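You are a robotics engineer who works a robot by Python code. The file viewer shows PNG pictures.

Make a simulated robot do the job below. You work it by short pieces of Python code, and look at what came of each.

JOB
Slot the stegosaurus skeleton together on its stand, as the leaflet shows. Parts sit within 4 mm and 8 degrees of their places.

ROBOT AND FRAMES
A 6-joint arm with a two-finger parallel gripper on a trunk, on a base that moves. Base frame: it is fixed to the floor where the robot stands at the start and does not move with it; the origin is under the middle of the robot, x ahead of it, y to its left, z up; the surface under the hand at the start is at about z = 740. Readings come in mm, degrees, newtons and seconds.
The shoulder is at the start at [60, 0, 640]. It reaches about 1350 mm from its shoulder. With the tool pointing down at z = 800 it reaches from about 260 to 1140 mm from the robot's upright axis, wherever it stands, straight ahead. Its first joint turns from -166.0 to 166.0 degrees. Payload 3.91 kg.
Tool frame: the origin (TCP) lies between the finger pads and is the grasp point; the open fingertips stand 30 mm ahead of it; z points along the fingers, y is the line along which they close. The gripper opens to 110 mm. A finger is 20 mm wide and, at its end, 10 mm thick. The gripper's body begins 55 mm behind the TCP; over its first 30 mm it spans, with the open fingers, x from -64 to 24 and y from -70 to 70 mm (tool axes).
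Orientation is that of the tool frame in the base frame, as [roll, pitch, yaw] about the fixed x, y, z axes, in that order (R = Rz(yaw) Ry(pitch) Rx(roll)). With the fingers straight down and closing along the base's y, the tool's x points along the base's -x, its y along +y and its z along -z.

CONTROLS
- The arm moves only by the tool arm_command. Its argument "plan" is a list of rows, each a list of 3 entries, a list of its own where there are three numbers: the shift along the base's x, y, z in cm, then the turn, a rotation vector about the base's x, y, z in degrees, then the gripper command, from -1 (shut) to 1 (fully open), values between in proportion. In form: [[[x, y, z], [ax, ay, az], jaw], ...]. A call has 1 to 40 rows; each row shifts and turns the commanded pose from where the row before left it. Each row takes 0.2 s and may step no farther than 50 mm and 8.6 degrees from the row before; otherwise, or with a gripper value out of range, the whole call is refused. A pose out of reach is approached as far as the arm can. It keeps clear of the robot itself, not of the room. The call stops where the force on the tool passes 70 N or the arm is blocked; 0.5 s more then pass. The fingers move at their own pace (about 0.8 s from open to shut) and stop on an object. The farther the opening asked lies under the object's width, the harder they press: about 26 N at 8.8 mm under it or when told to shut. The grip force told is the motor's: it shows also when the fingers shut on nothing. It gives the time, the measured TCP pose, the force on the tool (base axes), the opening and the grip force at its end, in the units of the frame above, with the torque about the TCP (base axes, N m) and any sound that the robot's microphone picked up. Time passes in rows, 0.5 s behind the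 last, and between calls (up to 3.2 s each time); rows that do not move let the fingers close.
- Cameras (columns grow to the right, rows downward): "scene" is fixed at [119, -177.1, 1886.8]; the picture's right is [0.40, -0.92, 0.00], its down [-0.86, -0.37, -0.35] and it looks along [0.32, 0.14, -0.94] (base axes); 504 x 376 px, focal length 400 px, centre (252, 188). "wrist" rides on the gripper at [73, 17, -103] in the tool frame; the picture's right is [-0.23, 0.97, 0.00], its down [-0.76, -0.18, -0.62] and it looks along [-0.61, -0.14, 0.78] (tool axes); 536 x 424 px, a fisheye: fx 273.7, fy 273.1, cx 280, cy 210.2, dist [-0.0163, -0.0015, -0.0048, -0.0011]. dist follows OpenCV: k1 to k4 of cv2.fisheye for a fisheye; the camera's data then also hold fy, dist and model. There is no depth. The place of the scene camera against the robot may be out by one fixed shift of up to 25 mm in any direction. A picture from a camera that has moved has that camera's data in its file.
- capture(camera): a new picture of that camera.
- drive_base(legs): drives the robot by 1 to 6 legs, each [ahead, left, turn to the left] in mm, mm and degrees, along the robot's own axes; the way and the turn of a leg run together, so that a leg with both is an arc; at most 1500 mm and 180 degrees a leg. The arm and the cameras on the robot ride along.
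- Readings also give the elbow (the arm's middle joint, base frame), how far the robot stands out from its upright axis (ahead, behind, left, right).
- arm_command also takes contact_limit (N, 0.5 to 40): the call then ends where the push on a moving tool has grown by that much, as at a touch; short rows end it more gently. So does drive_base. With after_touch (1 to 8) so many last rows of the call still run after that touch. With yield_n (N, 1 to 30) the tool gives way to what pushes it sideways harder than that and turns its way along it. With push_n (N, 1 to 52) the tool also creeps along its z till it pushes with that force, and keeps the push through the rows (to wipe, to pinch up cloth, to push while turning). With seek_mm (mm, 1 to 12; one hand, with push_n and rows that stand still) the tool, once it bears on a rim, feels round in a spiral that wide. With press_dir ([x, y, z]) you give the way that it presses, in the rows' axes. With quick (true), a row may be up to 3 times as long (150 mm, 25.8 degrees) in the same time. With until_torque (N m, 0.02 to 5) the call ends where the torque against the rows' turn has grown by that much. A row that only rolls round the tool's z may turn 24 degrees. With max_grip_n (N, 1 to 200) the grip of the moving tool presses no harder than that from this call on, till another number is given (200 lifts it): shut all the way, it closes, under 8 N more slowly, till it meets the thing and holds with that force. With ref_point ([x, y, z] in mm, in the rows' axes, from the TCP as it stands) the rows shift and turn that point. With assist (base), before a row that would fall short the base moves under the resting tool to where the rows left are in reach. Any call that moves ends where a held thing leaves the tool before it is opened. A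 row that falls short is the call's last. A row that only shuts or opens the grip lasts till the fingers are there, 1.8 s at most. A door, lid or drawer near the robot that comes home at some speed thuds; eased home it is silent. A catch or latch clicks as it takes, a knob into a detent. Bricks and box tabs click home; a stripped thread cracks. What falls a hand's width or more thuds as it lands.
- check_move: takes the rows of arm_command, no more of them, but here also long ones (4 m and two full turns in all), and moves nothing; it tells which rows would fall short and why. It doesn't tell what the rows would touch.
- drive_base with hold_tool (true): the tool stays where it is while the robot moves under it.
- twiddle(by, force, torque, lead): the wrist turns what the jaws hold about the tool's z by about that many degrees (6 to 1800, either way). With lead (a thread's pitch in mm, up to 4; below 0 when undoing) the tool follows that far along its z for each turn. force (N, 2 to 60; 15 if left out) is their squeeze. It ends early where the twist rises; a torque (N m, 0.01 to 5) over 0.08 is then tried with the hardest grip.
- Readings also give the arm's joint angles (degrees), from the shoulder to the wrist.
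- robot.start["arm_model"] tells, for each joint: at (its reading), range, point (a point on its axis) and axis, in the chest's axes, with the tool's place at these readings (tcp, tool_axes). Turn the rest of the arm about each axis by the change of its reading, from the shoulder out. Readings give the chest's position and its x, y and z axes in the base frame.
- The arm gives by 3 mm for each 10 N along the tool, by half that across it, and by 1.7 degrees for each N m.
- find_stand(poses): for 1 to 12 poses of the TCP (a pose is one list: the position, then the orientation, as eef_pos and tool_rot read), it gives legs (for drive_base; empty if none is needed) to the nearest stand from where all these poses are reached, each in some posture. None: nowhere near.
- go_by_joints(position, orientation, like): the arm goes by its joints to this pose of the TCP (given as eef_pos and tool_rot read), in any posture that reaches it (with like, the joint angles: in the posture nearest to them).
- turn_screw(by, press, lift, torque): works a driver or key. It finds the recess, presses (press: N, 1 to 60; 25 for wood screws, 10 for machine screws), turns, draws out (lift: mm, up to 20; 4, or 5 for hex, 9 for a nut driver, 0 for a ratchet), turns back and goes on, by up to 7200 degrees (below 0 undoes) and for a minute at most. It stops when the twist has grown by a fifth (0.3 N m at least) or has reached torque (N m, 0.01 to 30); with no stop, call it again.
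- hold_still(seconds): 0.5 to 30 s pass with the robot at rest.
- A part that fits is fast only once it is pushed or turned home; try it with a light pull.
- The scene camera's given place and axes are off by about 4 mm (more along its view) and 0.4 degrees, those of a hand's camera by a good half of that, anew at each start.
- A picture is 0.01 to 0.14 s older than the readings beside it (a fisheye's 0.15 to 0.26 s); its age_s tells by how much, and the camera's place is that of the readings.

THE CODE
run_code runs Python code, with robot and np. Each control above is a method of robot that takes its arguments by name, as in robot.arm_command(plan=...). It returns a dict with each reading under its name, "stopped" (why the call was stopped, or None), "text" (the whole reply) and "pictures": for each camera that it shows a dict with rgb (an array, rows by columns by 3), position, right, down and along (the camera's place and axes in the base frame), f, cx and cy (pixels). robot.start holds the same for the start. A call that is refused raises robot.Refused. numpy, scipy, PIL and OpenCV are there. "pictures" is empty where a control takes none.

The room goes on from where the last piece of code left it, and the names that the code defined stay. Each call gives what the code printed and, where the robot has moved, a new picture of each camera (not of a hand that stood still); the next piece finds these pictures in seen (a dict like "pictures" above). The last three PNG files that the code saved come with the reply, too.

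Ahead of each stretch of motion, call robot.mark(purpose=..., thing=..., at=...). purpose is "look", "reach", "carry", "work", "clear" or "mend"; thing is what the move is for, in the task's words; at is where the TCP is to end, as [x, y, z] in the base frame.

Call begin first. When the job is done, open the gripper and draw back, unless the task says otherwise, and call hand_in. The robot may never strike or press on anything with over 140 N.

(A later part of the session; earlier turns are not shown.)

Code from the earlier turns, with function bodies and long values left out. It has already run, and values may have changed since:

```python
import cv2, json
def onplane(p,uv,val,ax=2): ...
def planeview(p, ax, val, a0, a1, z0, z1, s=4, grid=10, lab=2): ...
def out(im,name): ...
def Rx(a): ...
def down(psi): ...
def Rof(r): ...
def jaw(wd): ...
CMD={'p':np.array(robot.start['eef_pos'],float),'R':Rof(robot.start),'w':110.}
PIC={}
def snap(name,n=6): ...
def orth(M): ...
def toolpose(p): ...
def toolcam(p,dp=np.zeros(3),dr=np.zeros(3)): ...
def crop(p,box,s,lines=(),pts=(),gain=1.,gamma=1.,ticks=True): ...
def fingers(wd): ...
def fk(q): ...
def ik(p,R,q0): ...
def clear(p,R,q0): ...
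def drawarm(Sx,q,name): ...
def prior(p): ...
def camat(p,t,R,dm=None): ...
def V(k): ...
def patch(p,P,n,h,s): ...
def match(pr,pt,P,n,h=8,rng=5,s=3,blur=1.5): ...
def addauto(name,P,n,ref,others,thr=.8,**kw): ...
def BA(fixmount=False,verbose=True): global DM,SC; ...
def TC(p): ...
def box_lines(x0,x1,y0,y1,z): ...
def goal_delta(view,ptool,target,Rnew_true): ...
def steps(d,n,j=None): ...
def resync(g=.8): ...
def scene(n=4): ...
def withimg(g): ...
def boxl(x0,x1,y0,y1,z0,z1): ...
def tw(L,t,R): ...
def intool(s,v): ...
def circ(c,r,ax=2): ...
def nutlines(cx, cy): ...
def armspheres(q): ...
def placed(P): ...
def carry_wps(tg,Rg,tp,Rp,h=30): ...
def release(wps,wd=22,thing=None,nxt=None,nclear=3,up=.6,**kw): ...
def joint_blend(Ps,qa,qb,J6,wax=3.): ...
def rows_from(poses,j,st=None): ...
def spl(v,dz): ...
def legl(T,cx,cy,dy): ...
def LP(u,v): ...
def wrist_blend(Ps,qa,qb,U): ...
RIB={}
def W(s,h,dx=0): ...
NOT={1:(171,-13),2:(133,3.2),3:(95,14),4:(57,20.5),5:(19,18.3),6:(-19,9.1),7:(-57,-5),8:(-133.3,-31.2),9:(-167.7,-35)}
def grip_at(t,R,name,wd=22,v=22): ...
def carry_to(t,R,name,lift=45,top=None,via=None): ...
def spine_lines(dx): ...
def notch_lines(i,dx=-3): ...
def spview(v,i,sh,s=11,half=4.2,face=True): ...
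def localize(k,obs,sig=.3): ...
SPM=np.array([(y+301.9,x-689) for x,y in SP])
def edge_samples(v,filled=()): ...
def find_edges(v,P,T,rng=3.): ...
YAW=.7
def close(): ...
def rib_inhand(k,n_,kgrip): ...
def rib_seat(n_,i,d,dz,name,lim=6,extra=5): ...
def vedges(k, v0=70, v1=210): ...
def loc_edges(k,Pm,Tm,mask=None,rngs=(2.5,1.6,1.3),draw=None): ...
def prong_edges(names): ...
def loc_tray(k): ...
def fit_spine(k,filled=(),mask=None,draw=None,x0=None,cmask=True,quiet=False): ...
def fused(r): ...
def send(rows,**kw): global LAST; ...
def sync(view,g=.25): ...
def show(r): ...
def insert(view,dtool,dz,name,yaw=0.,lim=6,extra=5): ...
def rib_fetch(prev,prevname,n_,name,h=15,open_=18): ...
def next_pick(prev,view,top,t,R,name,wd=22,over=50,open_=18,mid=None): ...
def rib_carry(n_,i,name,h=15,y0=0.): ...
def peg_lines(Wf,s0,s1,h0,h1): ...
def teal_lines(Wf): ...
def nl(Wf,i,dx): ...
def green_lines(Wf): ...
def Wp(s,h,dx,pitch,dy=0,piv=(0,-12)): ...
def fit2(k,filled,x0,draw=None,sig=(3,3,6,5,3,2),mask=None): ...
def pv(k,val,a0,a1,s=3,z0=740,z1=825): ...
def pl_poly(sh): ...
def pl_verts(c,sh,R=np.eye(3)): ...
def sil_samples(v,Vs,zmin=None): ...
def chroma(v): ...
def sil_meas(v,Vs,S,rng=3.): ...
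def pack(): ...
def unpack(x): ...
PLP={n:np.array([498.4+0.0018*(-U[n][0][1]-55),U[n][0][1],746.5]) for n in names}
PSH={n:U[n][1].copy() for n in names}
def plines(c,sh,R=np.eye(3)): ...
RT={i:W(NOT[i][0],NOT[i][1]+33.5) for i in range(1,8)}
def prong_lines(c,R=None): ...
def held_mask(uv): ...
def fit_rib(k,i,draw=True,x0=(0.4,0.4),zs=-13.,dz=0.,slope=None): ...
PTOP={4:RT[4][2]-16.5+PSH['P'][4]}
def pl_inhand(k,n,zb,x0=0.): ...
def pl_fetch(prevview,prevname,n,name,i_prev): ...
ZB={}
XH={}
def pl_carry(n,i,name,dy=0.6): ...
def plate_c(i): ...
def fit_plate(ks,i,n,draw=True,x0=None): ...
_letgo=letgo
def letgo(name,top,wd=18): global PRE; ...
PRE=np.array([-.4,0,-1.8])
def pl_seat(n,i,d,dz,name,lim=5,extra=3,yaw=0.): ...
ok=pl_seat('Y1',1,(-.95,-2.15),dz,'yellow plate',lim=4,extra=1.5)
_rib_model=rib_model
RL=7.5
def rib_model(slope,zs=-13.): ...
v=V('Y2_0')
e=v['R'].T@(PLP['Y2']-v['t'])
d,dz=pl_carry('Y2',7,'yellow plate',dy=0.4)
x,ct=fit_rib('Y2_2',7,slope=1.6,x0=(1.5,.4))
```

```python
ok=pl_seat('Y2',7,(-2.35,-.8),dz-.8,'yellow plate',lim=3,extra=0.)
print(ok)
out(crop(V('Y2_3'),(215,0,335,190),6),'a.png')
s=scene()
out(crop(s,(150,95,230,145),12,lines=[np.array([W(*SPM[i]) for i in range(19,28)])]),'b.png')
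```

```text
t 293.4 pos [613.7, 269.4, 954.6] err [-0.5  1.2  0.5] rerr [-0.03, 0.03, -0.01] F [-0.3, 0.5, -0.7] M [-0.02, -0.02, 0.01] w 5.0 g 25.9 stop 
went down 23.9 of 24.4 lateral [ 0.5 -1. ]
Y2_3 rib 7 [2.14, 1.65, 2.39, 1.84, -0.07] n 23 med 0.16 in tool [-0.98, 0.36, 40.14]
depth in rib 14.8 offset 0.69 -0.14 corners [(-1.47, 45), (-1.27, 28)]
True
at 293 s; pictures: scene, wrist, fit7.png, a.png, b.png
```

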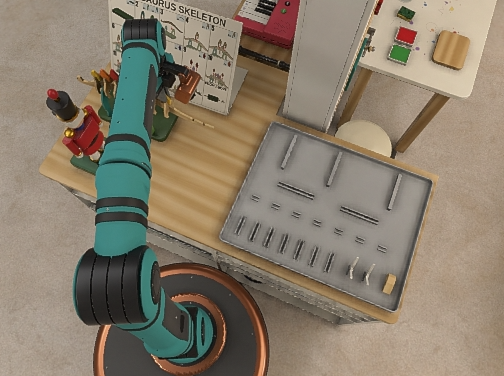

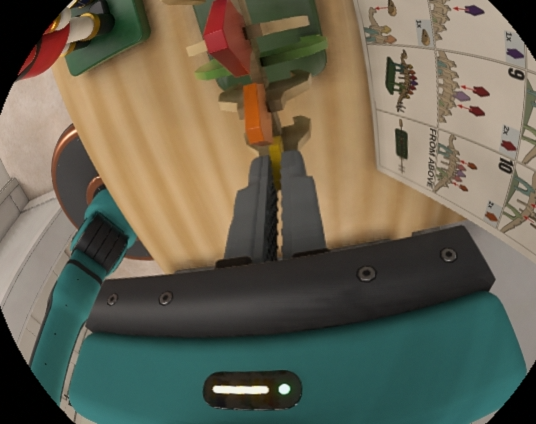

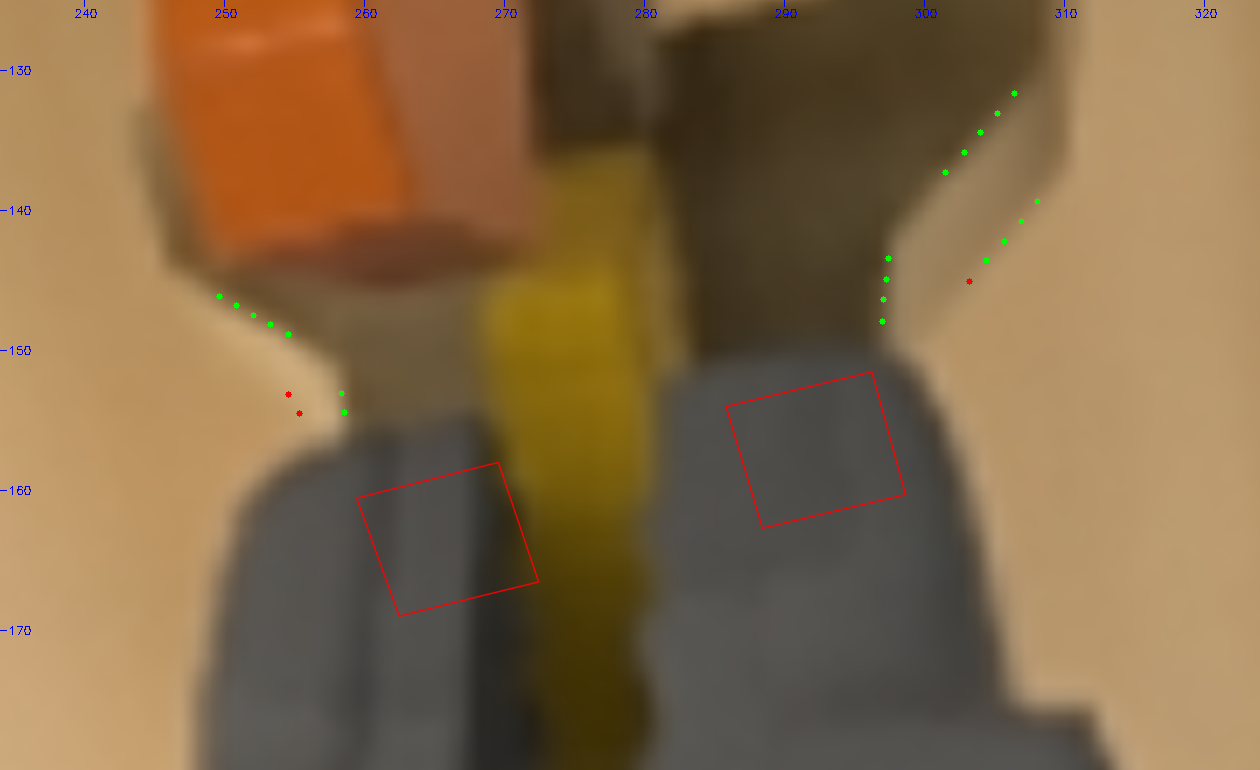

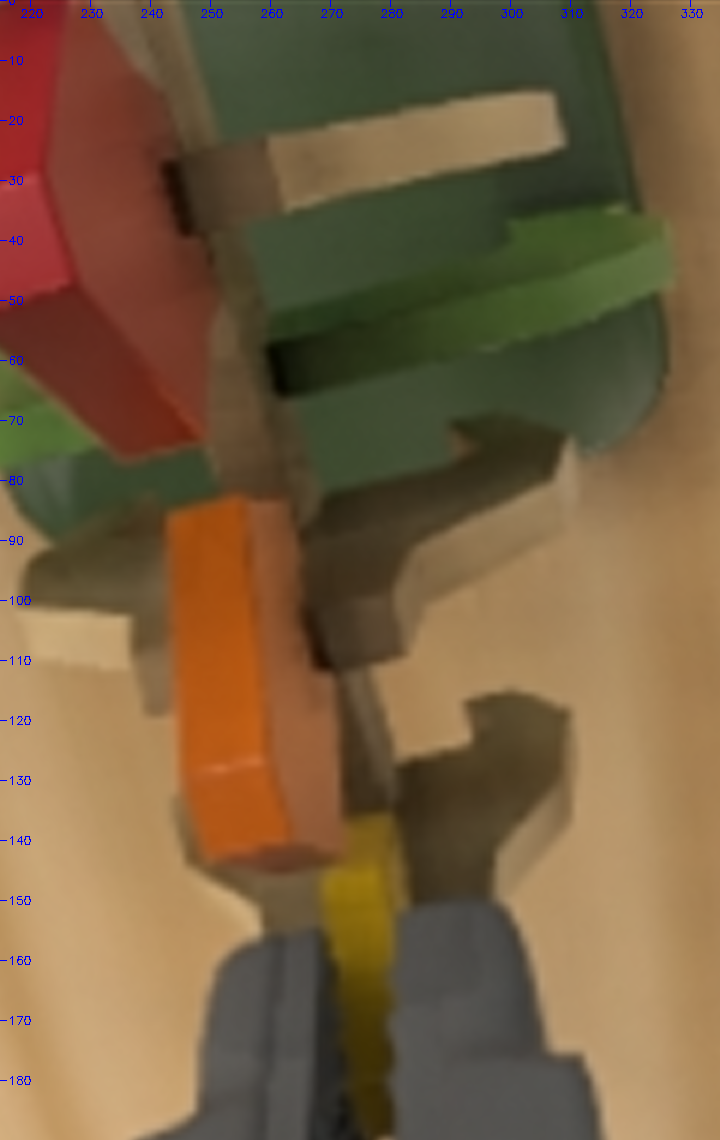

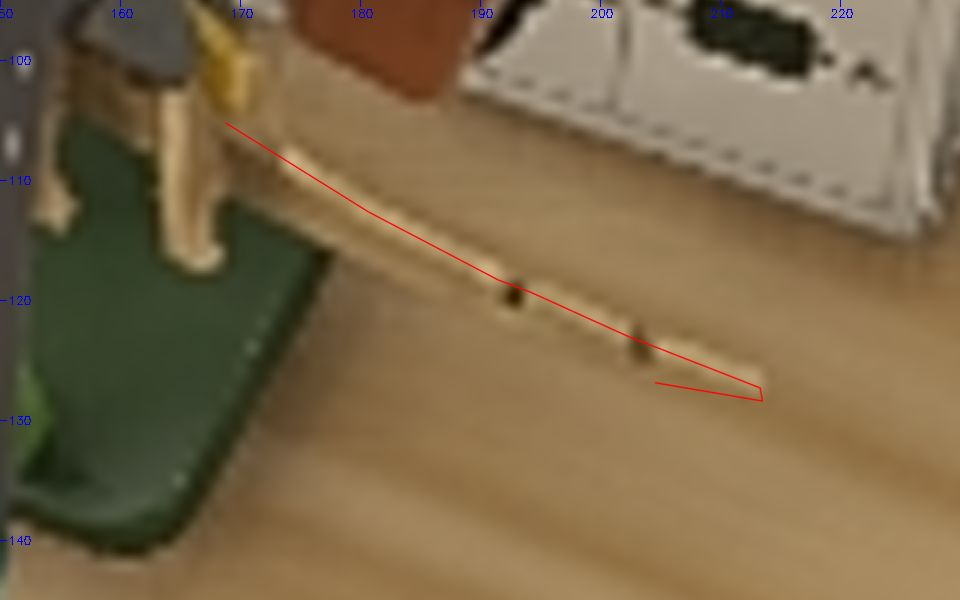

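```python
def pv1(k,val,a0=365,a1=445,s=5,z0=738,z1=812): 
    im=planeview(V(k),1,val,a0,a1,z0,z1,s);cv2.putText(im,k,(40,30),0,.6,(255,255,255),2);return im
ks=['F1','G1','D1','green0']
out(np.vstack([np.hstack([pv1(k,RIB['K1'][1]+3) for k in ks]),np.hstack([pv1(k,RIB['K2'][1]+3) for k in ks])]),'a.png')
ks=['F1','G1','D1','green0','C1','A0','E1','B1']
ims=[pv1(k,-477) for k in ks]
out(np.vstack([np.hstack(ims[:4]),np.hstack(ims[4:])]),'b.png')
out(np.hstack([crop(V('G1'),(70,120,230,250),5),crop(V('F1'),(50,120,190,250),5)]),'c.png')
print(RIB['K1'],RIB['K2'])
```

```text
[ 404.1 -384.9  800.8] [ 403.9 -430.6  800.7]
at 293 s; pictures: a.png, b.png, c.png
```

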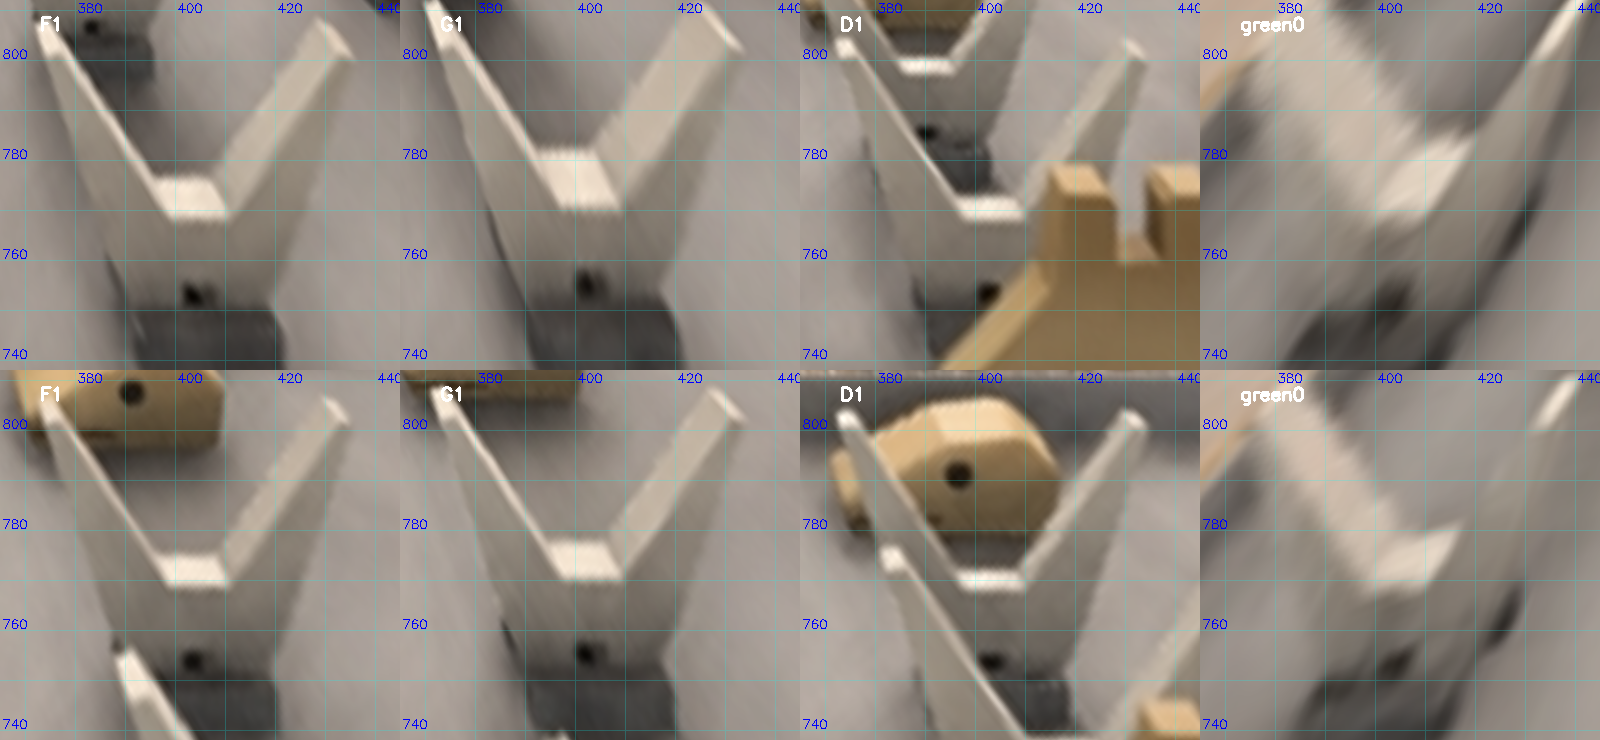

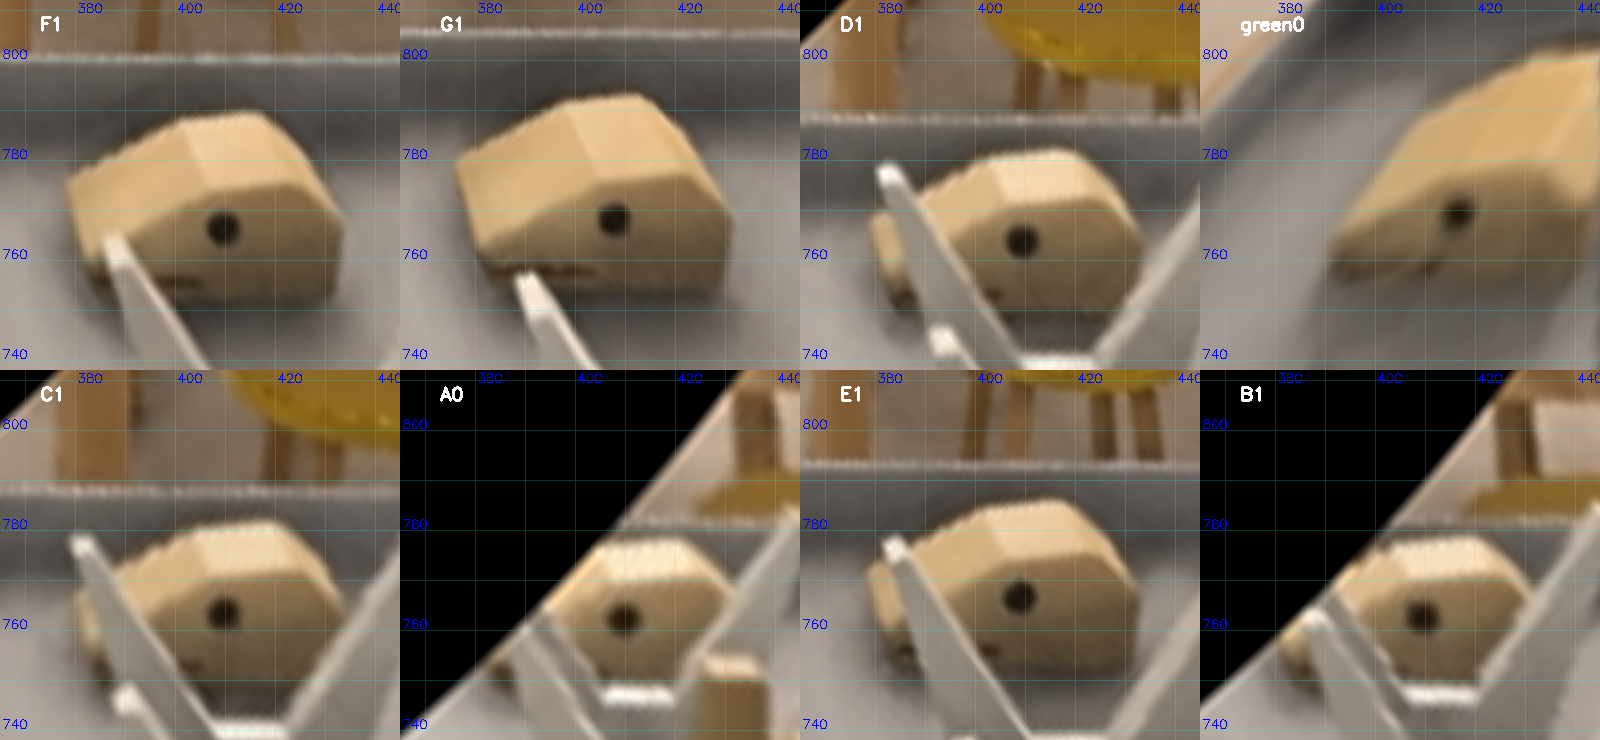

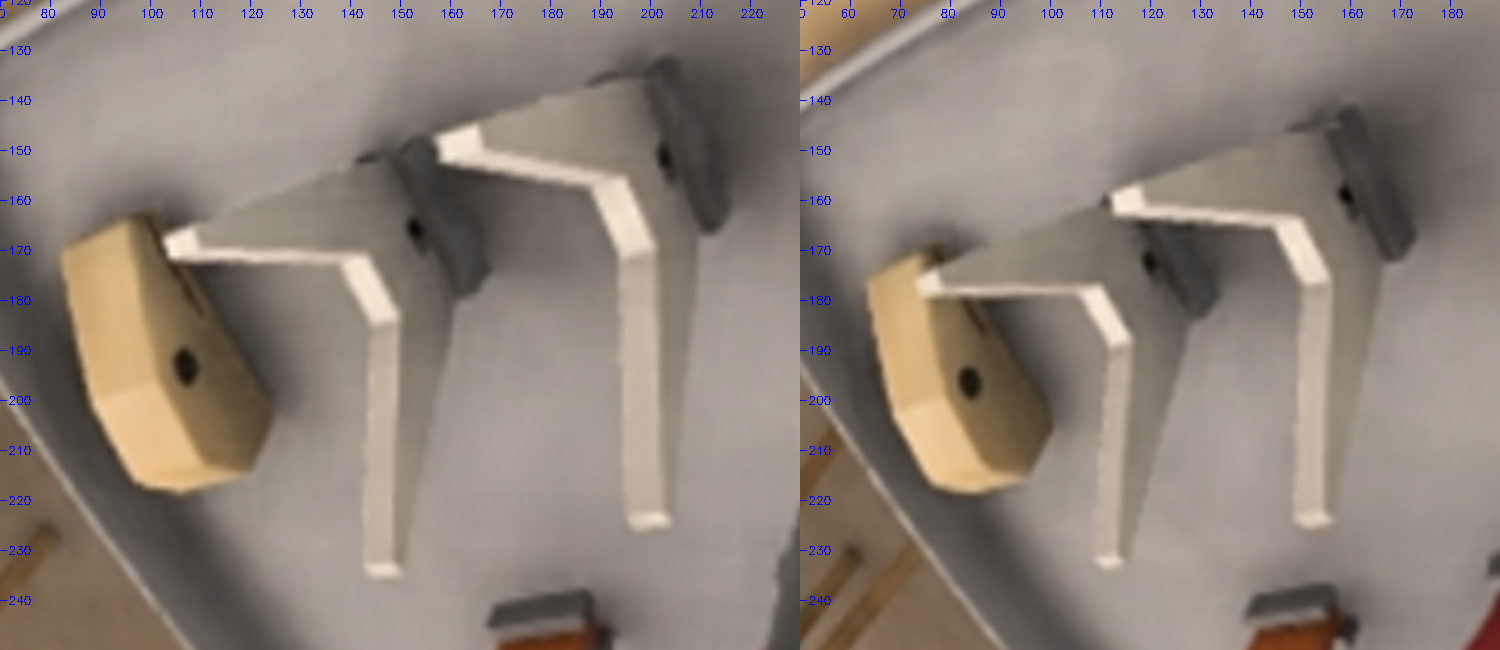

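```python
SPK={'K1':np.array([404.1,-384.9,746.5]),'K2':np.array([403.9,-430.6,746.5])}
GOFF=np.array([17.,0,49.5])
PRE=np.array([0,0,-1.0]);c=CMD['p'].copy();t=SPK['K1']+GOFF
r=next_pick('yellow plate','Y2_3',977,t,down(0),'tail spike',wd=22,over=65,open_=17,mid=[(np.array([575,c[1]-140,972]),down(-70),22)])
p=snap('K1_0');v=V('K1_0')
SPO=np.array([(-12,0),(-30.8,53.8),(-28,54.5),(-6,22),(6,22),(28,54.5),(30.8,53.8),(12,0)])
def spk_lines(c,R=np.eye(3),ys=(3,-3)): return [np.array([c+R@np.array([a,y,b]) for a,b in SPO]) for y in ys]
print(v['R'].T@(SPK['K1']-v['t']))
out(crop(v,(120,60,340,240),6,lines=spk_lines(SPK['K1'],ys=(3,))+spk_lines(SPK['K2'],ys=(3,))),'a.png')
```

```text
t 294.2 pos [615.3, 267.5, 953.6] err [ 1.1 -0.9 -0.3] rerr [-0.1, 0.14, 0.03] F [-0.4, -0.9, 0.4] M [-0.03, -0.02, 0.03] w 17.1 g 0.1 stop 
t 299.8 pos [422.3, -384.1, 796.4] err [1.2 0.8 0.4] rerr [-0.0, 0.2, 0.1] F [-1.0, 0.4, 0.4] M [-0.01, 0.0, -0.04] w 20.8 g 0.0 stop 
[18.5 -1.2 49.9]
at 300 s; pictures: scene, wrist, a.png
```

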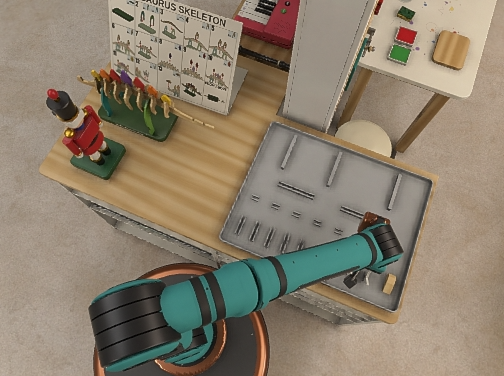

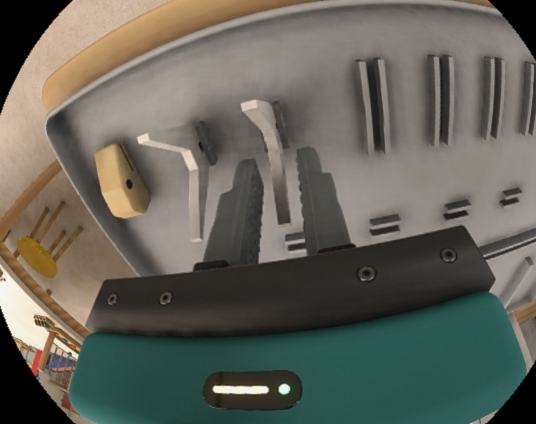

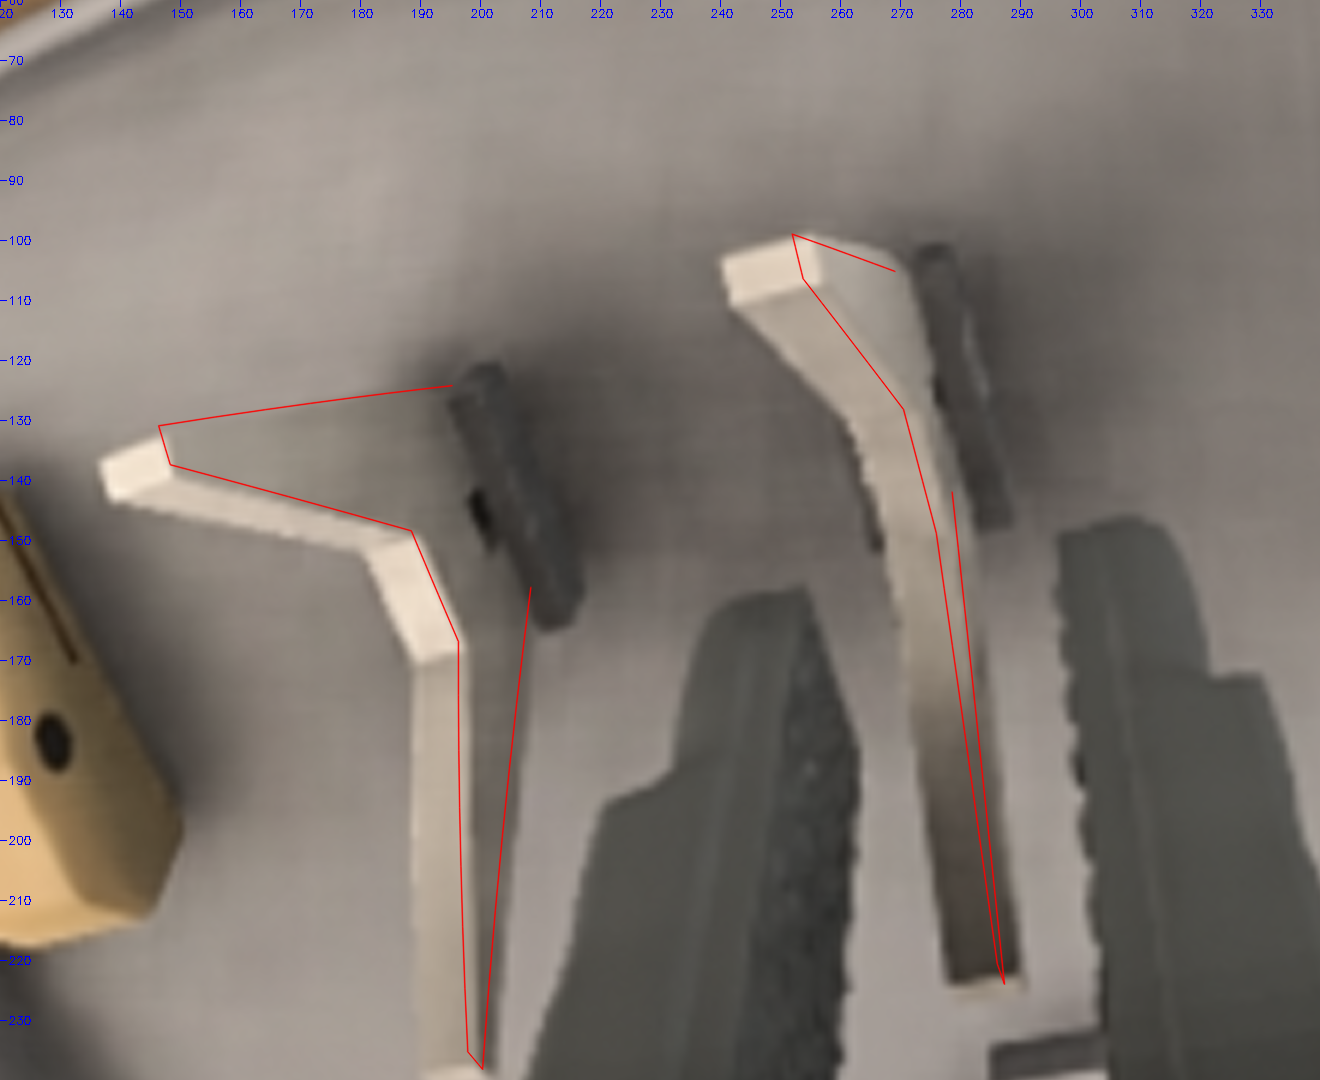

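```python
r=send(steps([0,0,0],1,-1));assert 4<r['width']<8
p=snap('K1_1');v=V('K1_1');est=v['R'].T@(SPK['K1']-v['t']);print(est)
R0=down(YAW)
n8=W(*NOT[8]);t=n8+[est[0]+1.5,-6,est[2]+7.5+9]
r=carry_to(t,R0,'tail spike',lift=40,top=t[2]+22,via=np.array([585,20,t[2]+12]))
p=snap('K1_2');v=V('K1_2')
x,Wf=fit2('K1_2',{1,2,3,4,5,6,7},[1,0.5,-1,0.2,0,0.3],sig=(2,2,1,.5,1.5,.5),mask=lambda uv:(uv[:,0]>236)&(uv[:,0]<284),draw=(150,60,430,200))
print([ (v['R'].T@(Wf(*NOT[i])-v['t'])).round(2) for i in (8,9)])
out(crop(v,(200,85,320,165),11,lines=[nl(Wf,8,-3),nl(Wf,9,-3)]),'a.png')
out(np.hstack([crop(V('K1_1'),(230,90,300,235),7),crop(v,(230,90,300,235),7)]),'b.png')
```

```text
t 300.4 pos [422.8, -383.8, 796.0] err [ 1.5  0.9 -0.1] rerr [0.1, 0.18, 0.09] F [-0.8, 0.1, 0.5] M [0.04, -0.01, 0.0] w 5.3 g 26.6 stop 
[19.3 -1.5 49.9]
t 305.6 pos [634.1, 183.2, 921.1] err [-0.2 -1.  -0.5] rerr [-0.1, 0.2, 0.0] F [-0.5, 0.2, -0.5] M [0.03, -0.03, -0.02] w 5.2 g 26.7 stop 
K1_2 fit [1.25, -0.95, -0.92, 0.15, 0.17, 0.25] n 71 med 0.15
[array([18.6,  6.1, 67.5]), array([ 18.4, -28.3,  71.5])]
at 306 s; pictures: scene, wrist, fit.png, a.png, b.png
```

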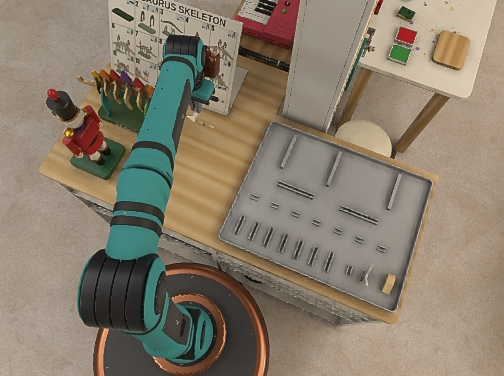

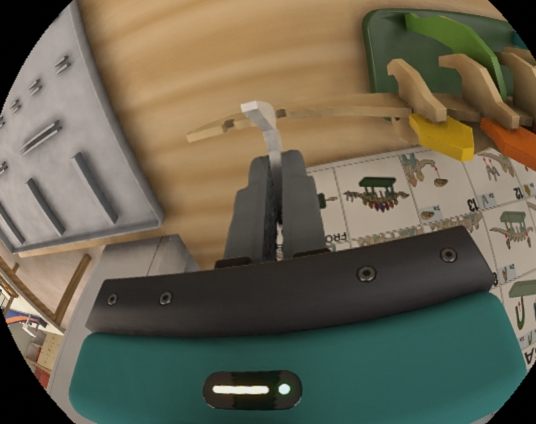

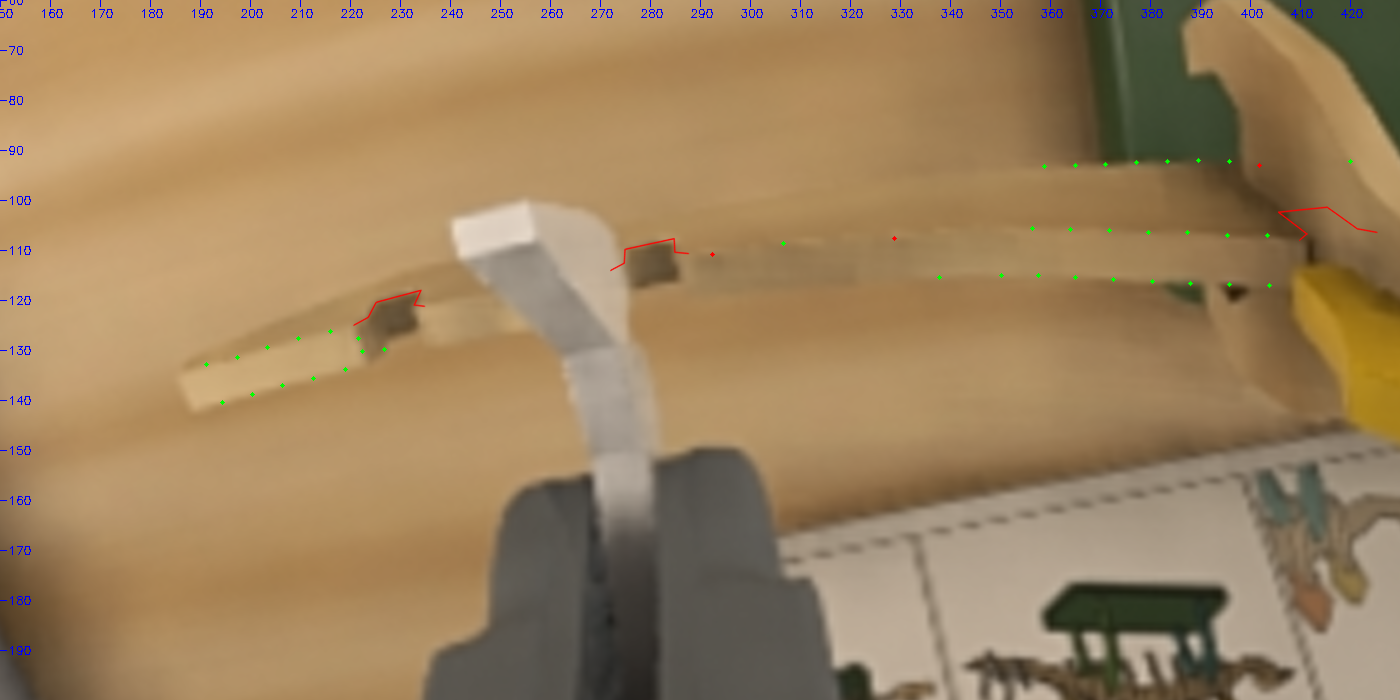

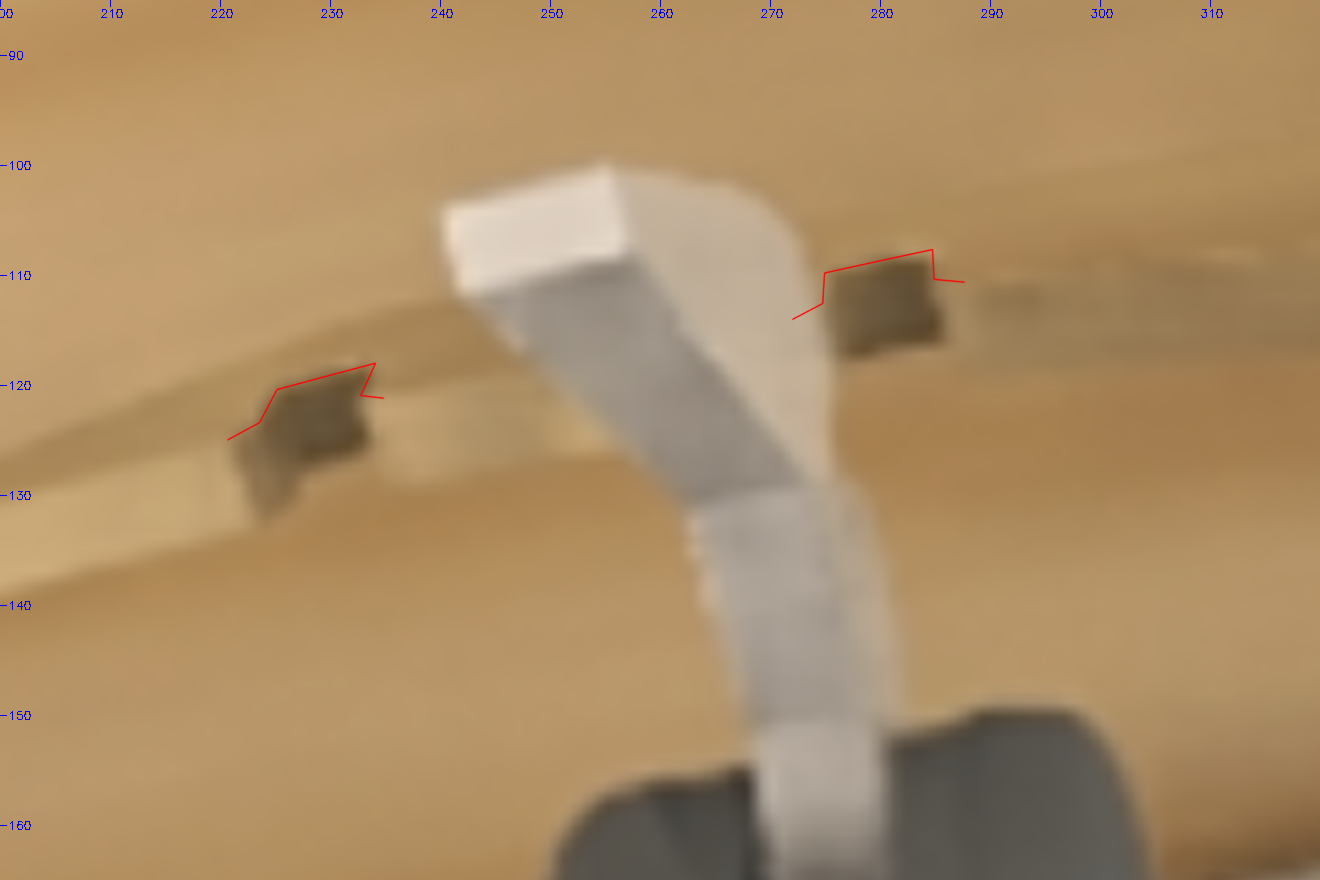

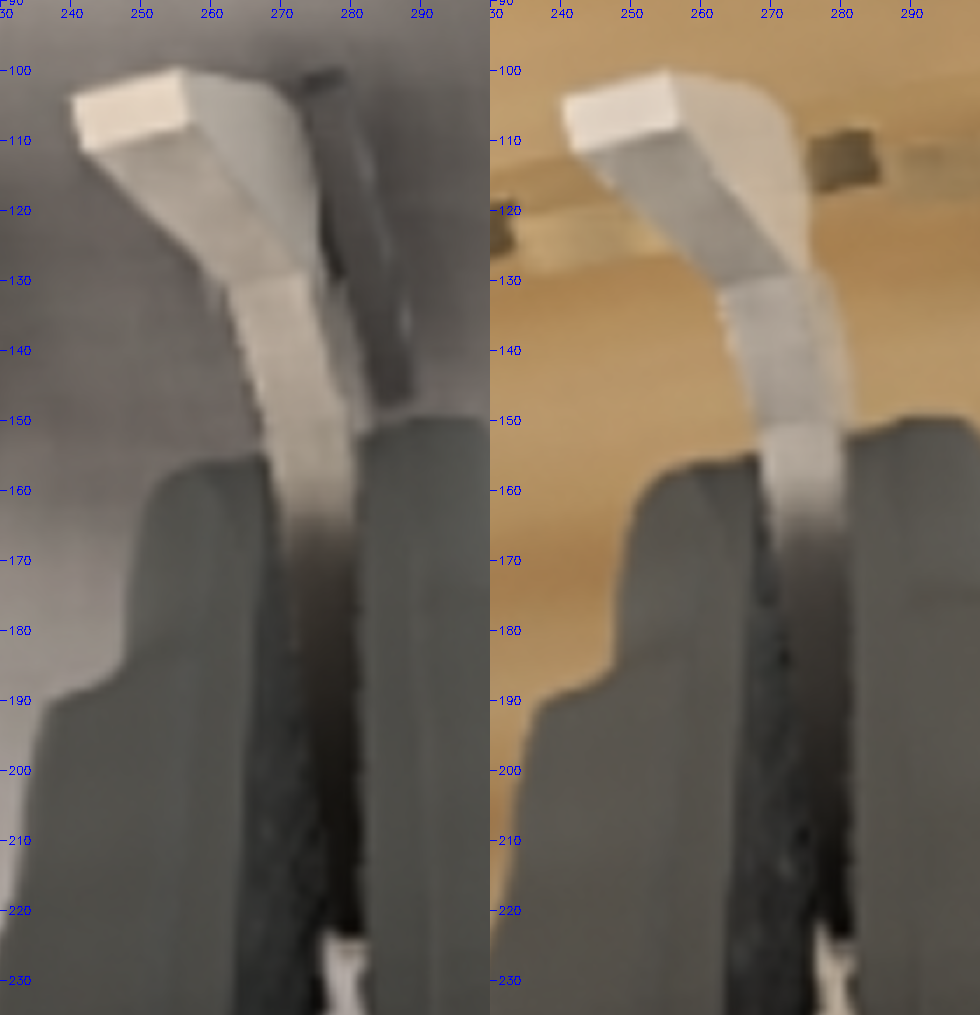

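```python
tc=TC(PIC['K1_2'])
for z in (66.5,67.5): print('notch',onplane(tc,[(275.2,110.3),(284.3,108.3),(285.8,116.3),(276.5,118)],z).round(2).tolist(),onplane(tc,[(280.45,113.2)],z).round(2))
for z in (27,28,29): print('crotch',onplane(tc,[(262.6,131),(273.6,129.3),(268.2,150.9),(279,150.3)],z).round(2).tolist())
print('tip',onplane(tc,[(240.3,103.8),(255.2,100.1),(257,108.2),(242,111.9)],49.9-54.3).round(2).tolist(),onplane(tc,[(279,224)],49.9-54.5).round(2))
print('own notch',onplane(tc,[(275.6,129.0)],49.9-8).round(2))
```

```text
notch [[21.51, 3.06, 66.5], [21.55, 8.97, 66.5], [15.97, 8.71, 66.5], [16.15, 2.65, 66.5]] [[18.8  5.8 66.5]]
notch [[21.2, 2.98, 67.5], [21.24, 8.91, 67.5], [15.63, 8.65, 67.5], [15.81, 2.56, 67.5]] [[18.5  5.8 67.5]]
crotch [[24.31, -2.25, 27.0], [23.93, 3.34, 27.0], [12.67, -2.27, 27.0], [11.73, 3.28, 27.0]]
crotch [[23.93, -2.4, 28.0], [23.55, 3.23, 28.0], [12.2, -2.43, 28.0], [11.25, 3.17, 28.0]]
crotch [[23.55, -2.56, 29.0], [23.16, 3.12, 29.0], [11.73, -2.58, 29.0], [10.77, 3.06, 29.0]]
tip [[48.91, -2.57, -4.4], [48.9, 3.08, -4.4], [45.67, 2.9, -4.4], [45.66, -2.86, -4.4]] [[-10.8  -1.9  -4.6]]
own notch [[18.1  2.8 41.9]]
at 306 s; pictures: none, as the robot has not moved
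```

```python
r=insert('K1_2',(0.5,5.75),24.2,'tail spike',yaw=0.2,lim=3,extra=0.)
p=snap('K1_3');v=V('K1_3')
x,Wf=fit2('K1_3',{1,2,3,4,5,6,7,8},[1,-.5,-1,0.2,0,0.3],sig=(2,2,1,2,1.5,.5),mask=lambda uv:(uv[:,0]>236)&(uv[:,0]<284),draw=(150,60,430,200))
print([ (v['R'].T@(Wf(*NOT[i])-v['t'])).round(2) for i in (8,9)])
out(crop(v,(190,85,320,165),10,lines=[nl(Wf,8,-3),nl(Wf,9,-3)]),'a.png')
```

```text
t 308.0 pos [634.8, 188.8, 897.2] err [ 1.2 -0.5 -0. ] rerr [-0.07, 0.13, -0.19] F [-0.6, -0.3, 0.2] M [0.03, -0.02, -0.01] w 5.2 g 26.0 stop 
went down 24.2 of 24.2 lateral [-0.7  5.2]
K1_3 fit [1.59, -1.26, -1.11, 0.25, -0.36, 0.47] n 77 med 0.18
[array([18. ,  0.4, 44.2]), array([ 17.7, -34. ,  48.2])]
at 308 s; pictures: scene, wrist, fit.png, a.png
```

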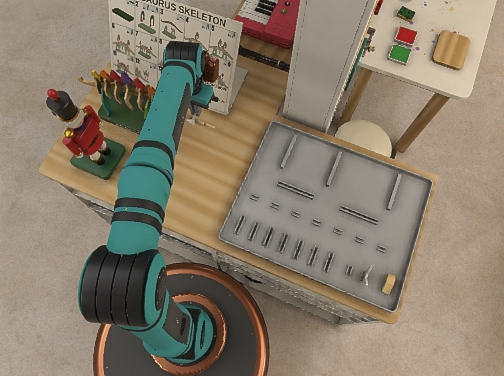

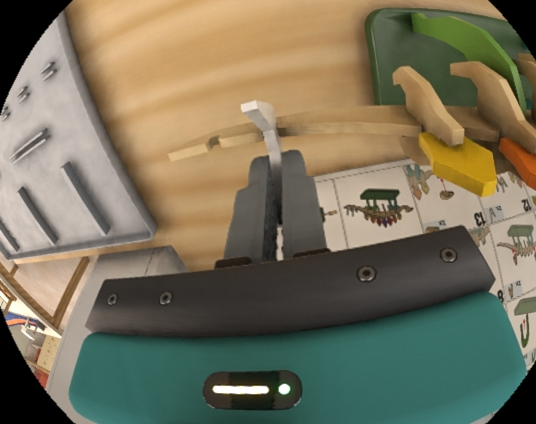

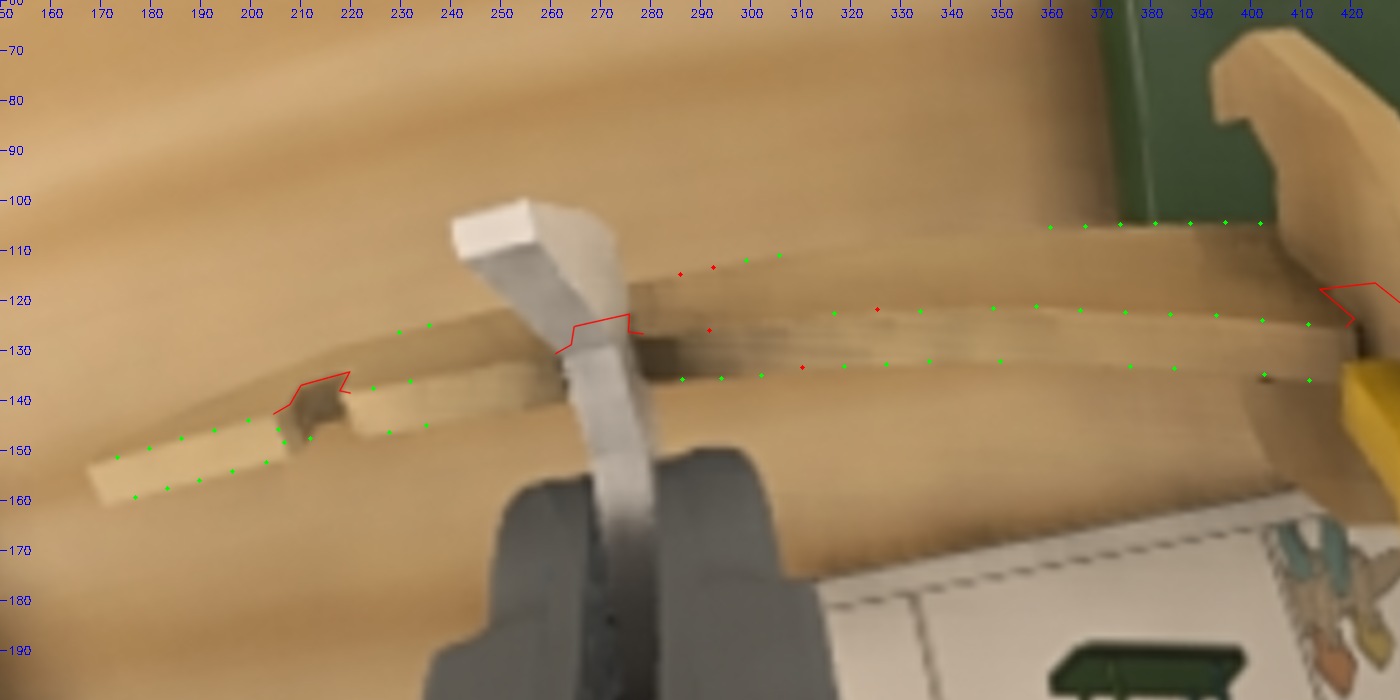

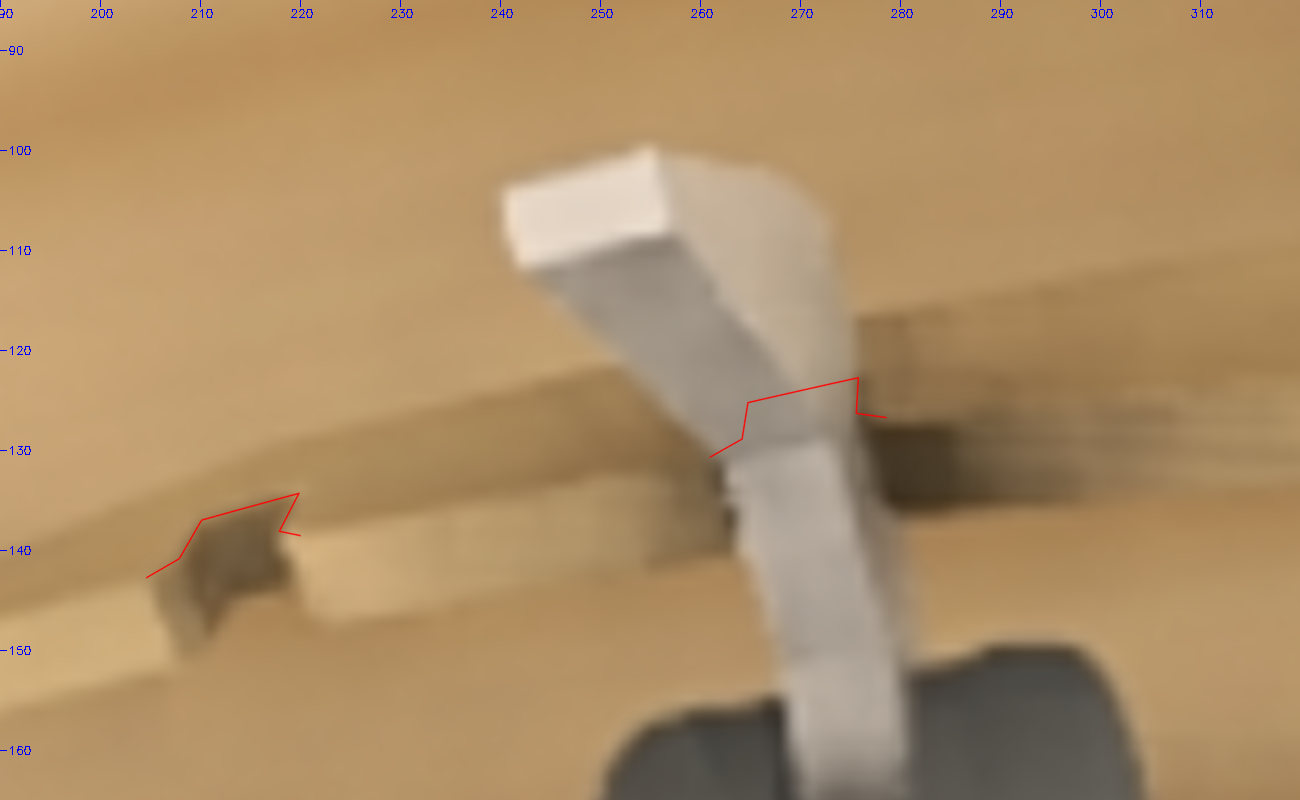

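```python
PRE=np.array([0,0,-.8]);c=CMD['p'].copy();t=SPK['K2']+GOFF+[0,.3,0]
r=next_pick('tail spike','K1_3',952,t,down(0),'tail spike',wd=22,over=65,open_=16,mid=[(np.array([590,c[1]-120,946]),None,22)])
assert r['stopped'] is None
p=snap('K2_0');v=V('K2_0');e=v['R'].T@(SPK['K2']-v['t']);print(e);assert abs(e[1])<3.5
r=send(steps([0,0,0],1,-1));assert 4<r['width']<8
p=snap('K2_1');v=V('K2_1');est2=v['R'].T@(SPK['K2']-v['t']);print(est2)
n9=W(*NOT[9]);t=n9+[est2[0]+.3,-7,est2[2]+7.5+9]
r=carry_to(t,R0,'tail spike',lift=40,top=t[2]+22,via=np.array([585,-10,t[2]+12]))
p=snap('K2_2');v=V('K2_2')
x,Wf=fit2('K2_2',{1,2,3,4,5,6,7,8},[1,-1,-1,0.2,0,0.3],sig=(2,2,1,.5,1.5,.5),mask=lambda uv:((uv[:,0]>236)&(uv[:,0]<276))|((uv[:,0]>315)&(uv[:,0]<350)),draw=(180,50,480,200))
print([ (v['R'].T@(Wf(*NOT[i])-v['t'])).round(2) for i in (8,9)])
out(crop(v,(220,85,340,165),11,lines=[nl(Wf,9,-3)]),'a.png')
```

```text
t 308.8 pos [633.7, 188.8, 896.0] err [-0.1 -0.4 -1. ] rerr [-0.04, 0.18, -0.11] F [-0.3, 0.3, 0.4] M [-0.03, -0.03, 0.01] w 16.3 g 0.1 stop 
t 314.6 pos [421.7, -429.9, 795.7] err [ 0.8  0.4 -0.3] rerr [-0.0, 0.3, -0.0] F [-0.4, 0.4, 0.1] M [0.0, -0.01, 0.03] w 22.5 g 0.0 stop 
[17.6 -0.3 49.7]
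t 315.2 pos [420.8, -430.4, 795.2] err [-0.3 -0.2 -0.7] rerr [0.1, 0.27, -0.1] F [0.6, 1.7, -0.9] M [0.01, -0.03, -0.04] w 5.3 g 26.0 stop 
[16.9 -0.3 49.2]
t 320.4 pos [630.7, 149.7, 916.6] err [-0.5  0.9 -0.5] rerr [-0.0, 0.3, -0.1] F [-0.1, 0.1, -0.4] M [-0.01, -0.02, 0.0] w 5.3 g 25.5 stop 
K2_2 fit [0.18, -0.61, -1.15, 0.26, -0.12, 0.38] n 58 med 0.21
[array([15.8, 40. , 63.6]), array([15.5,  5.7, 67.6])]
at 320 s; pictures: scene, wrist, fit.png, a.png
```

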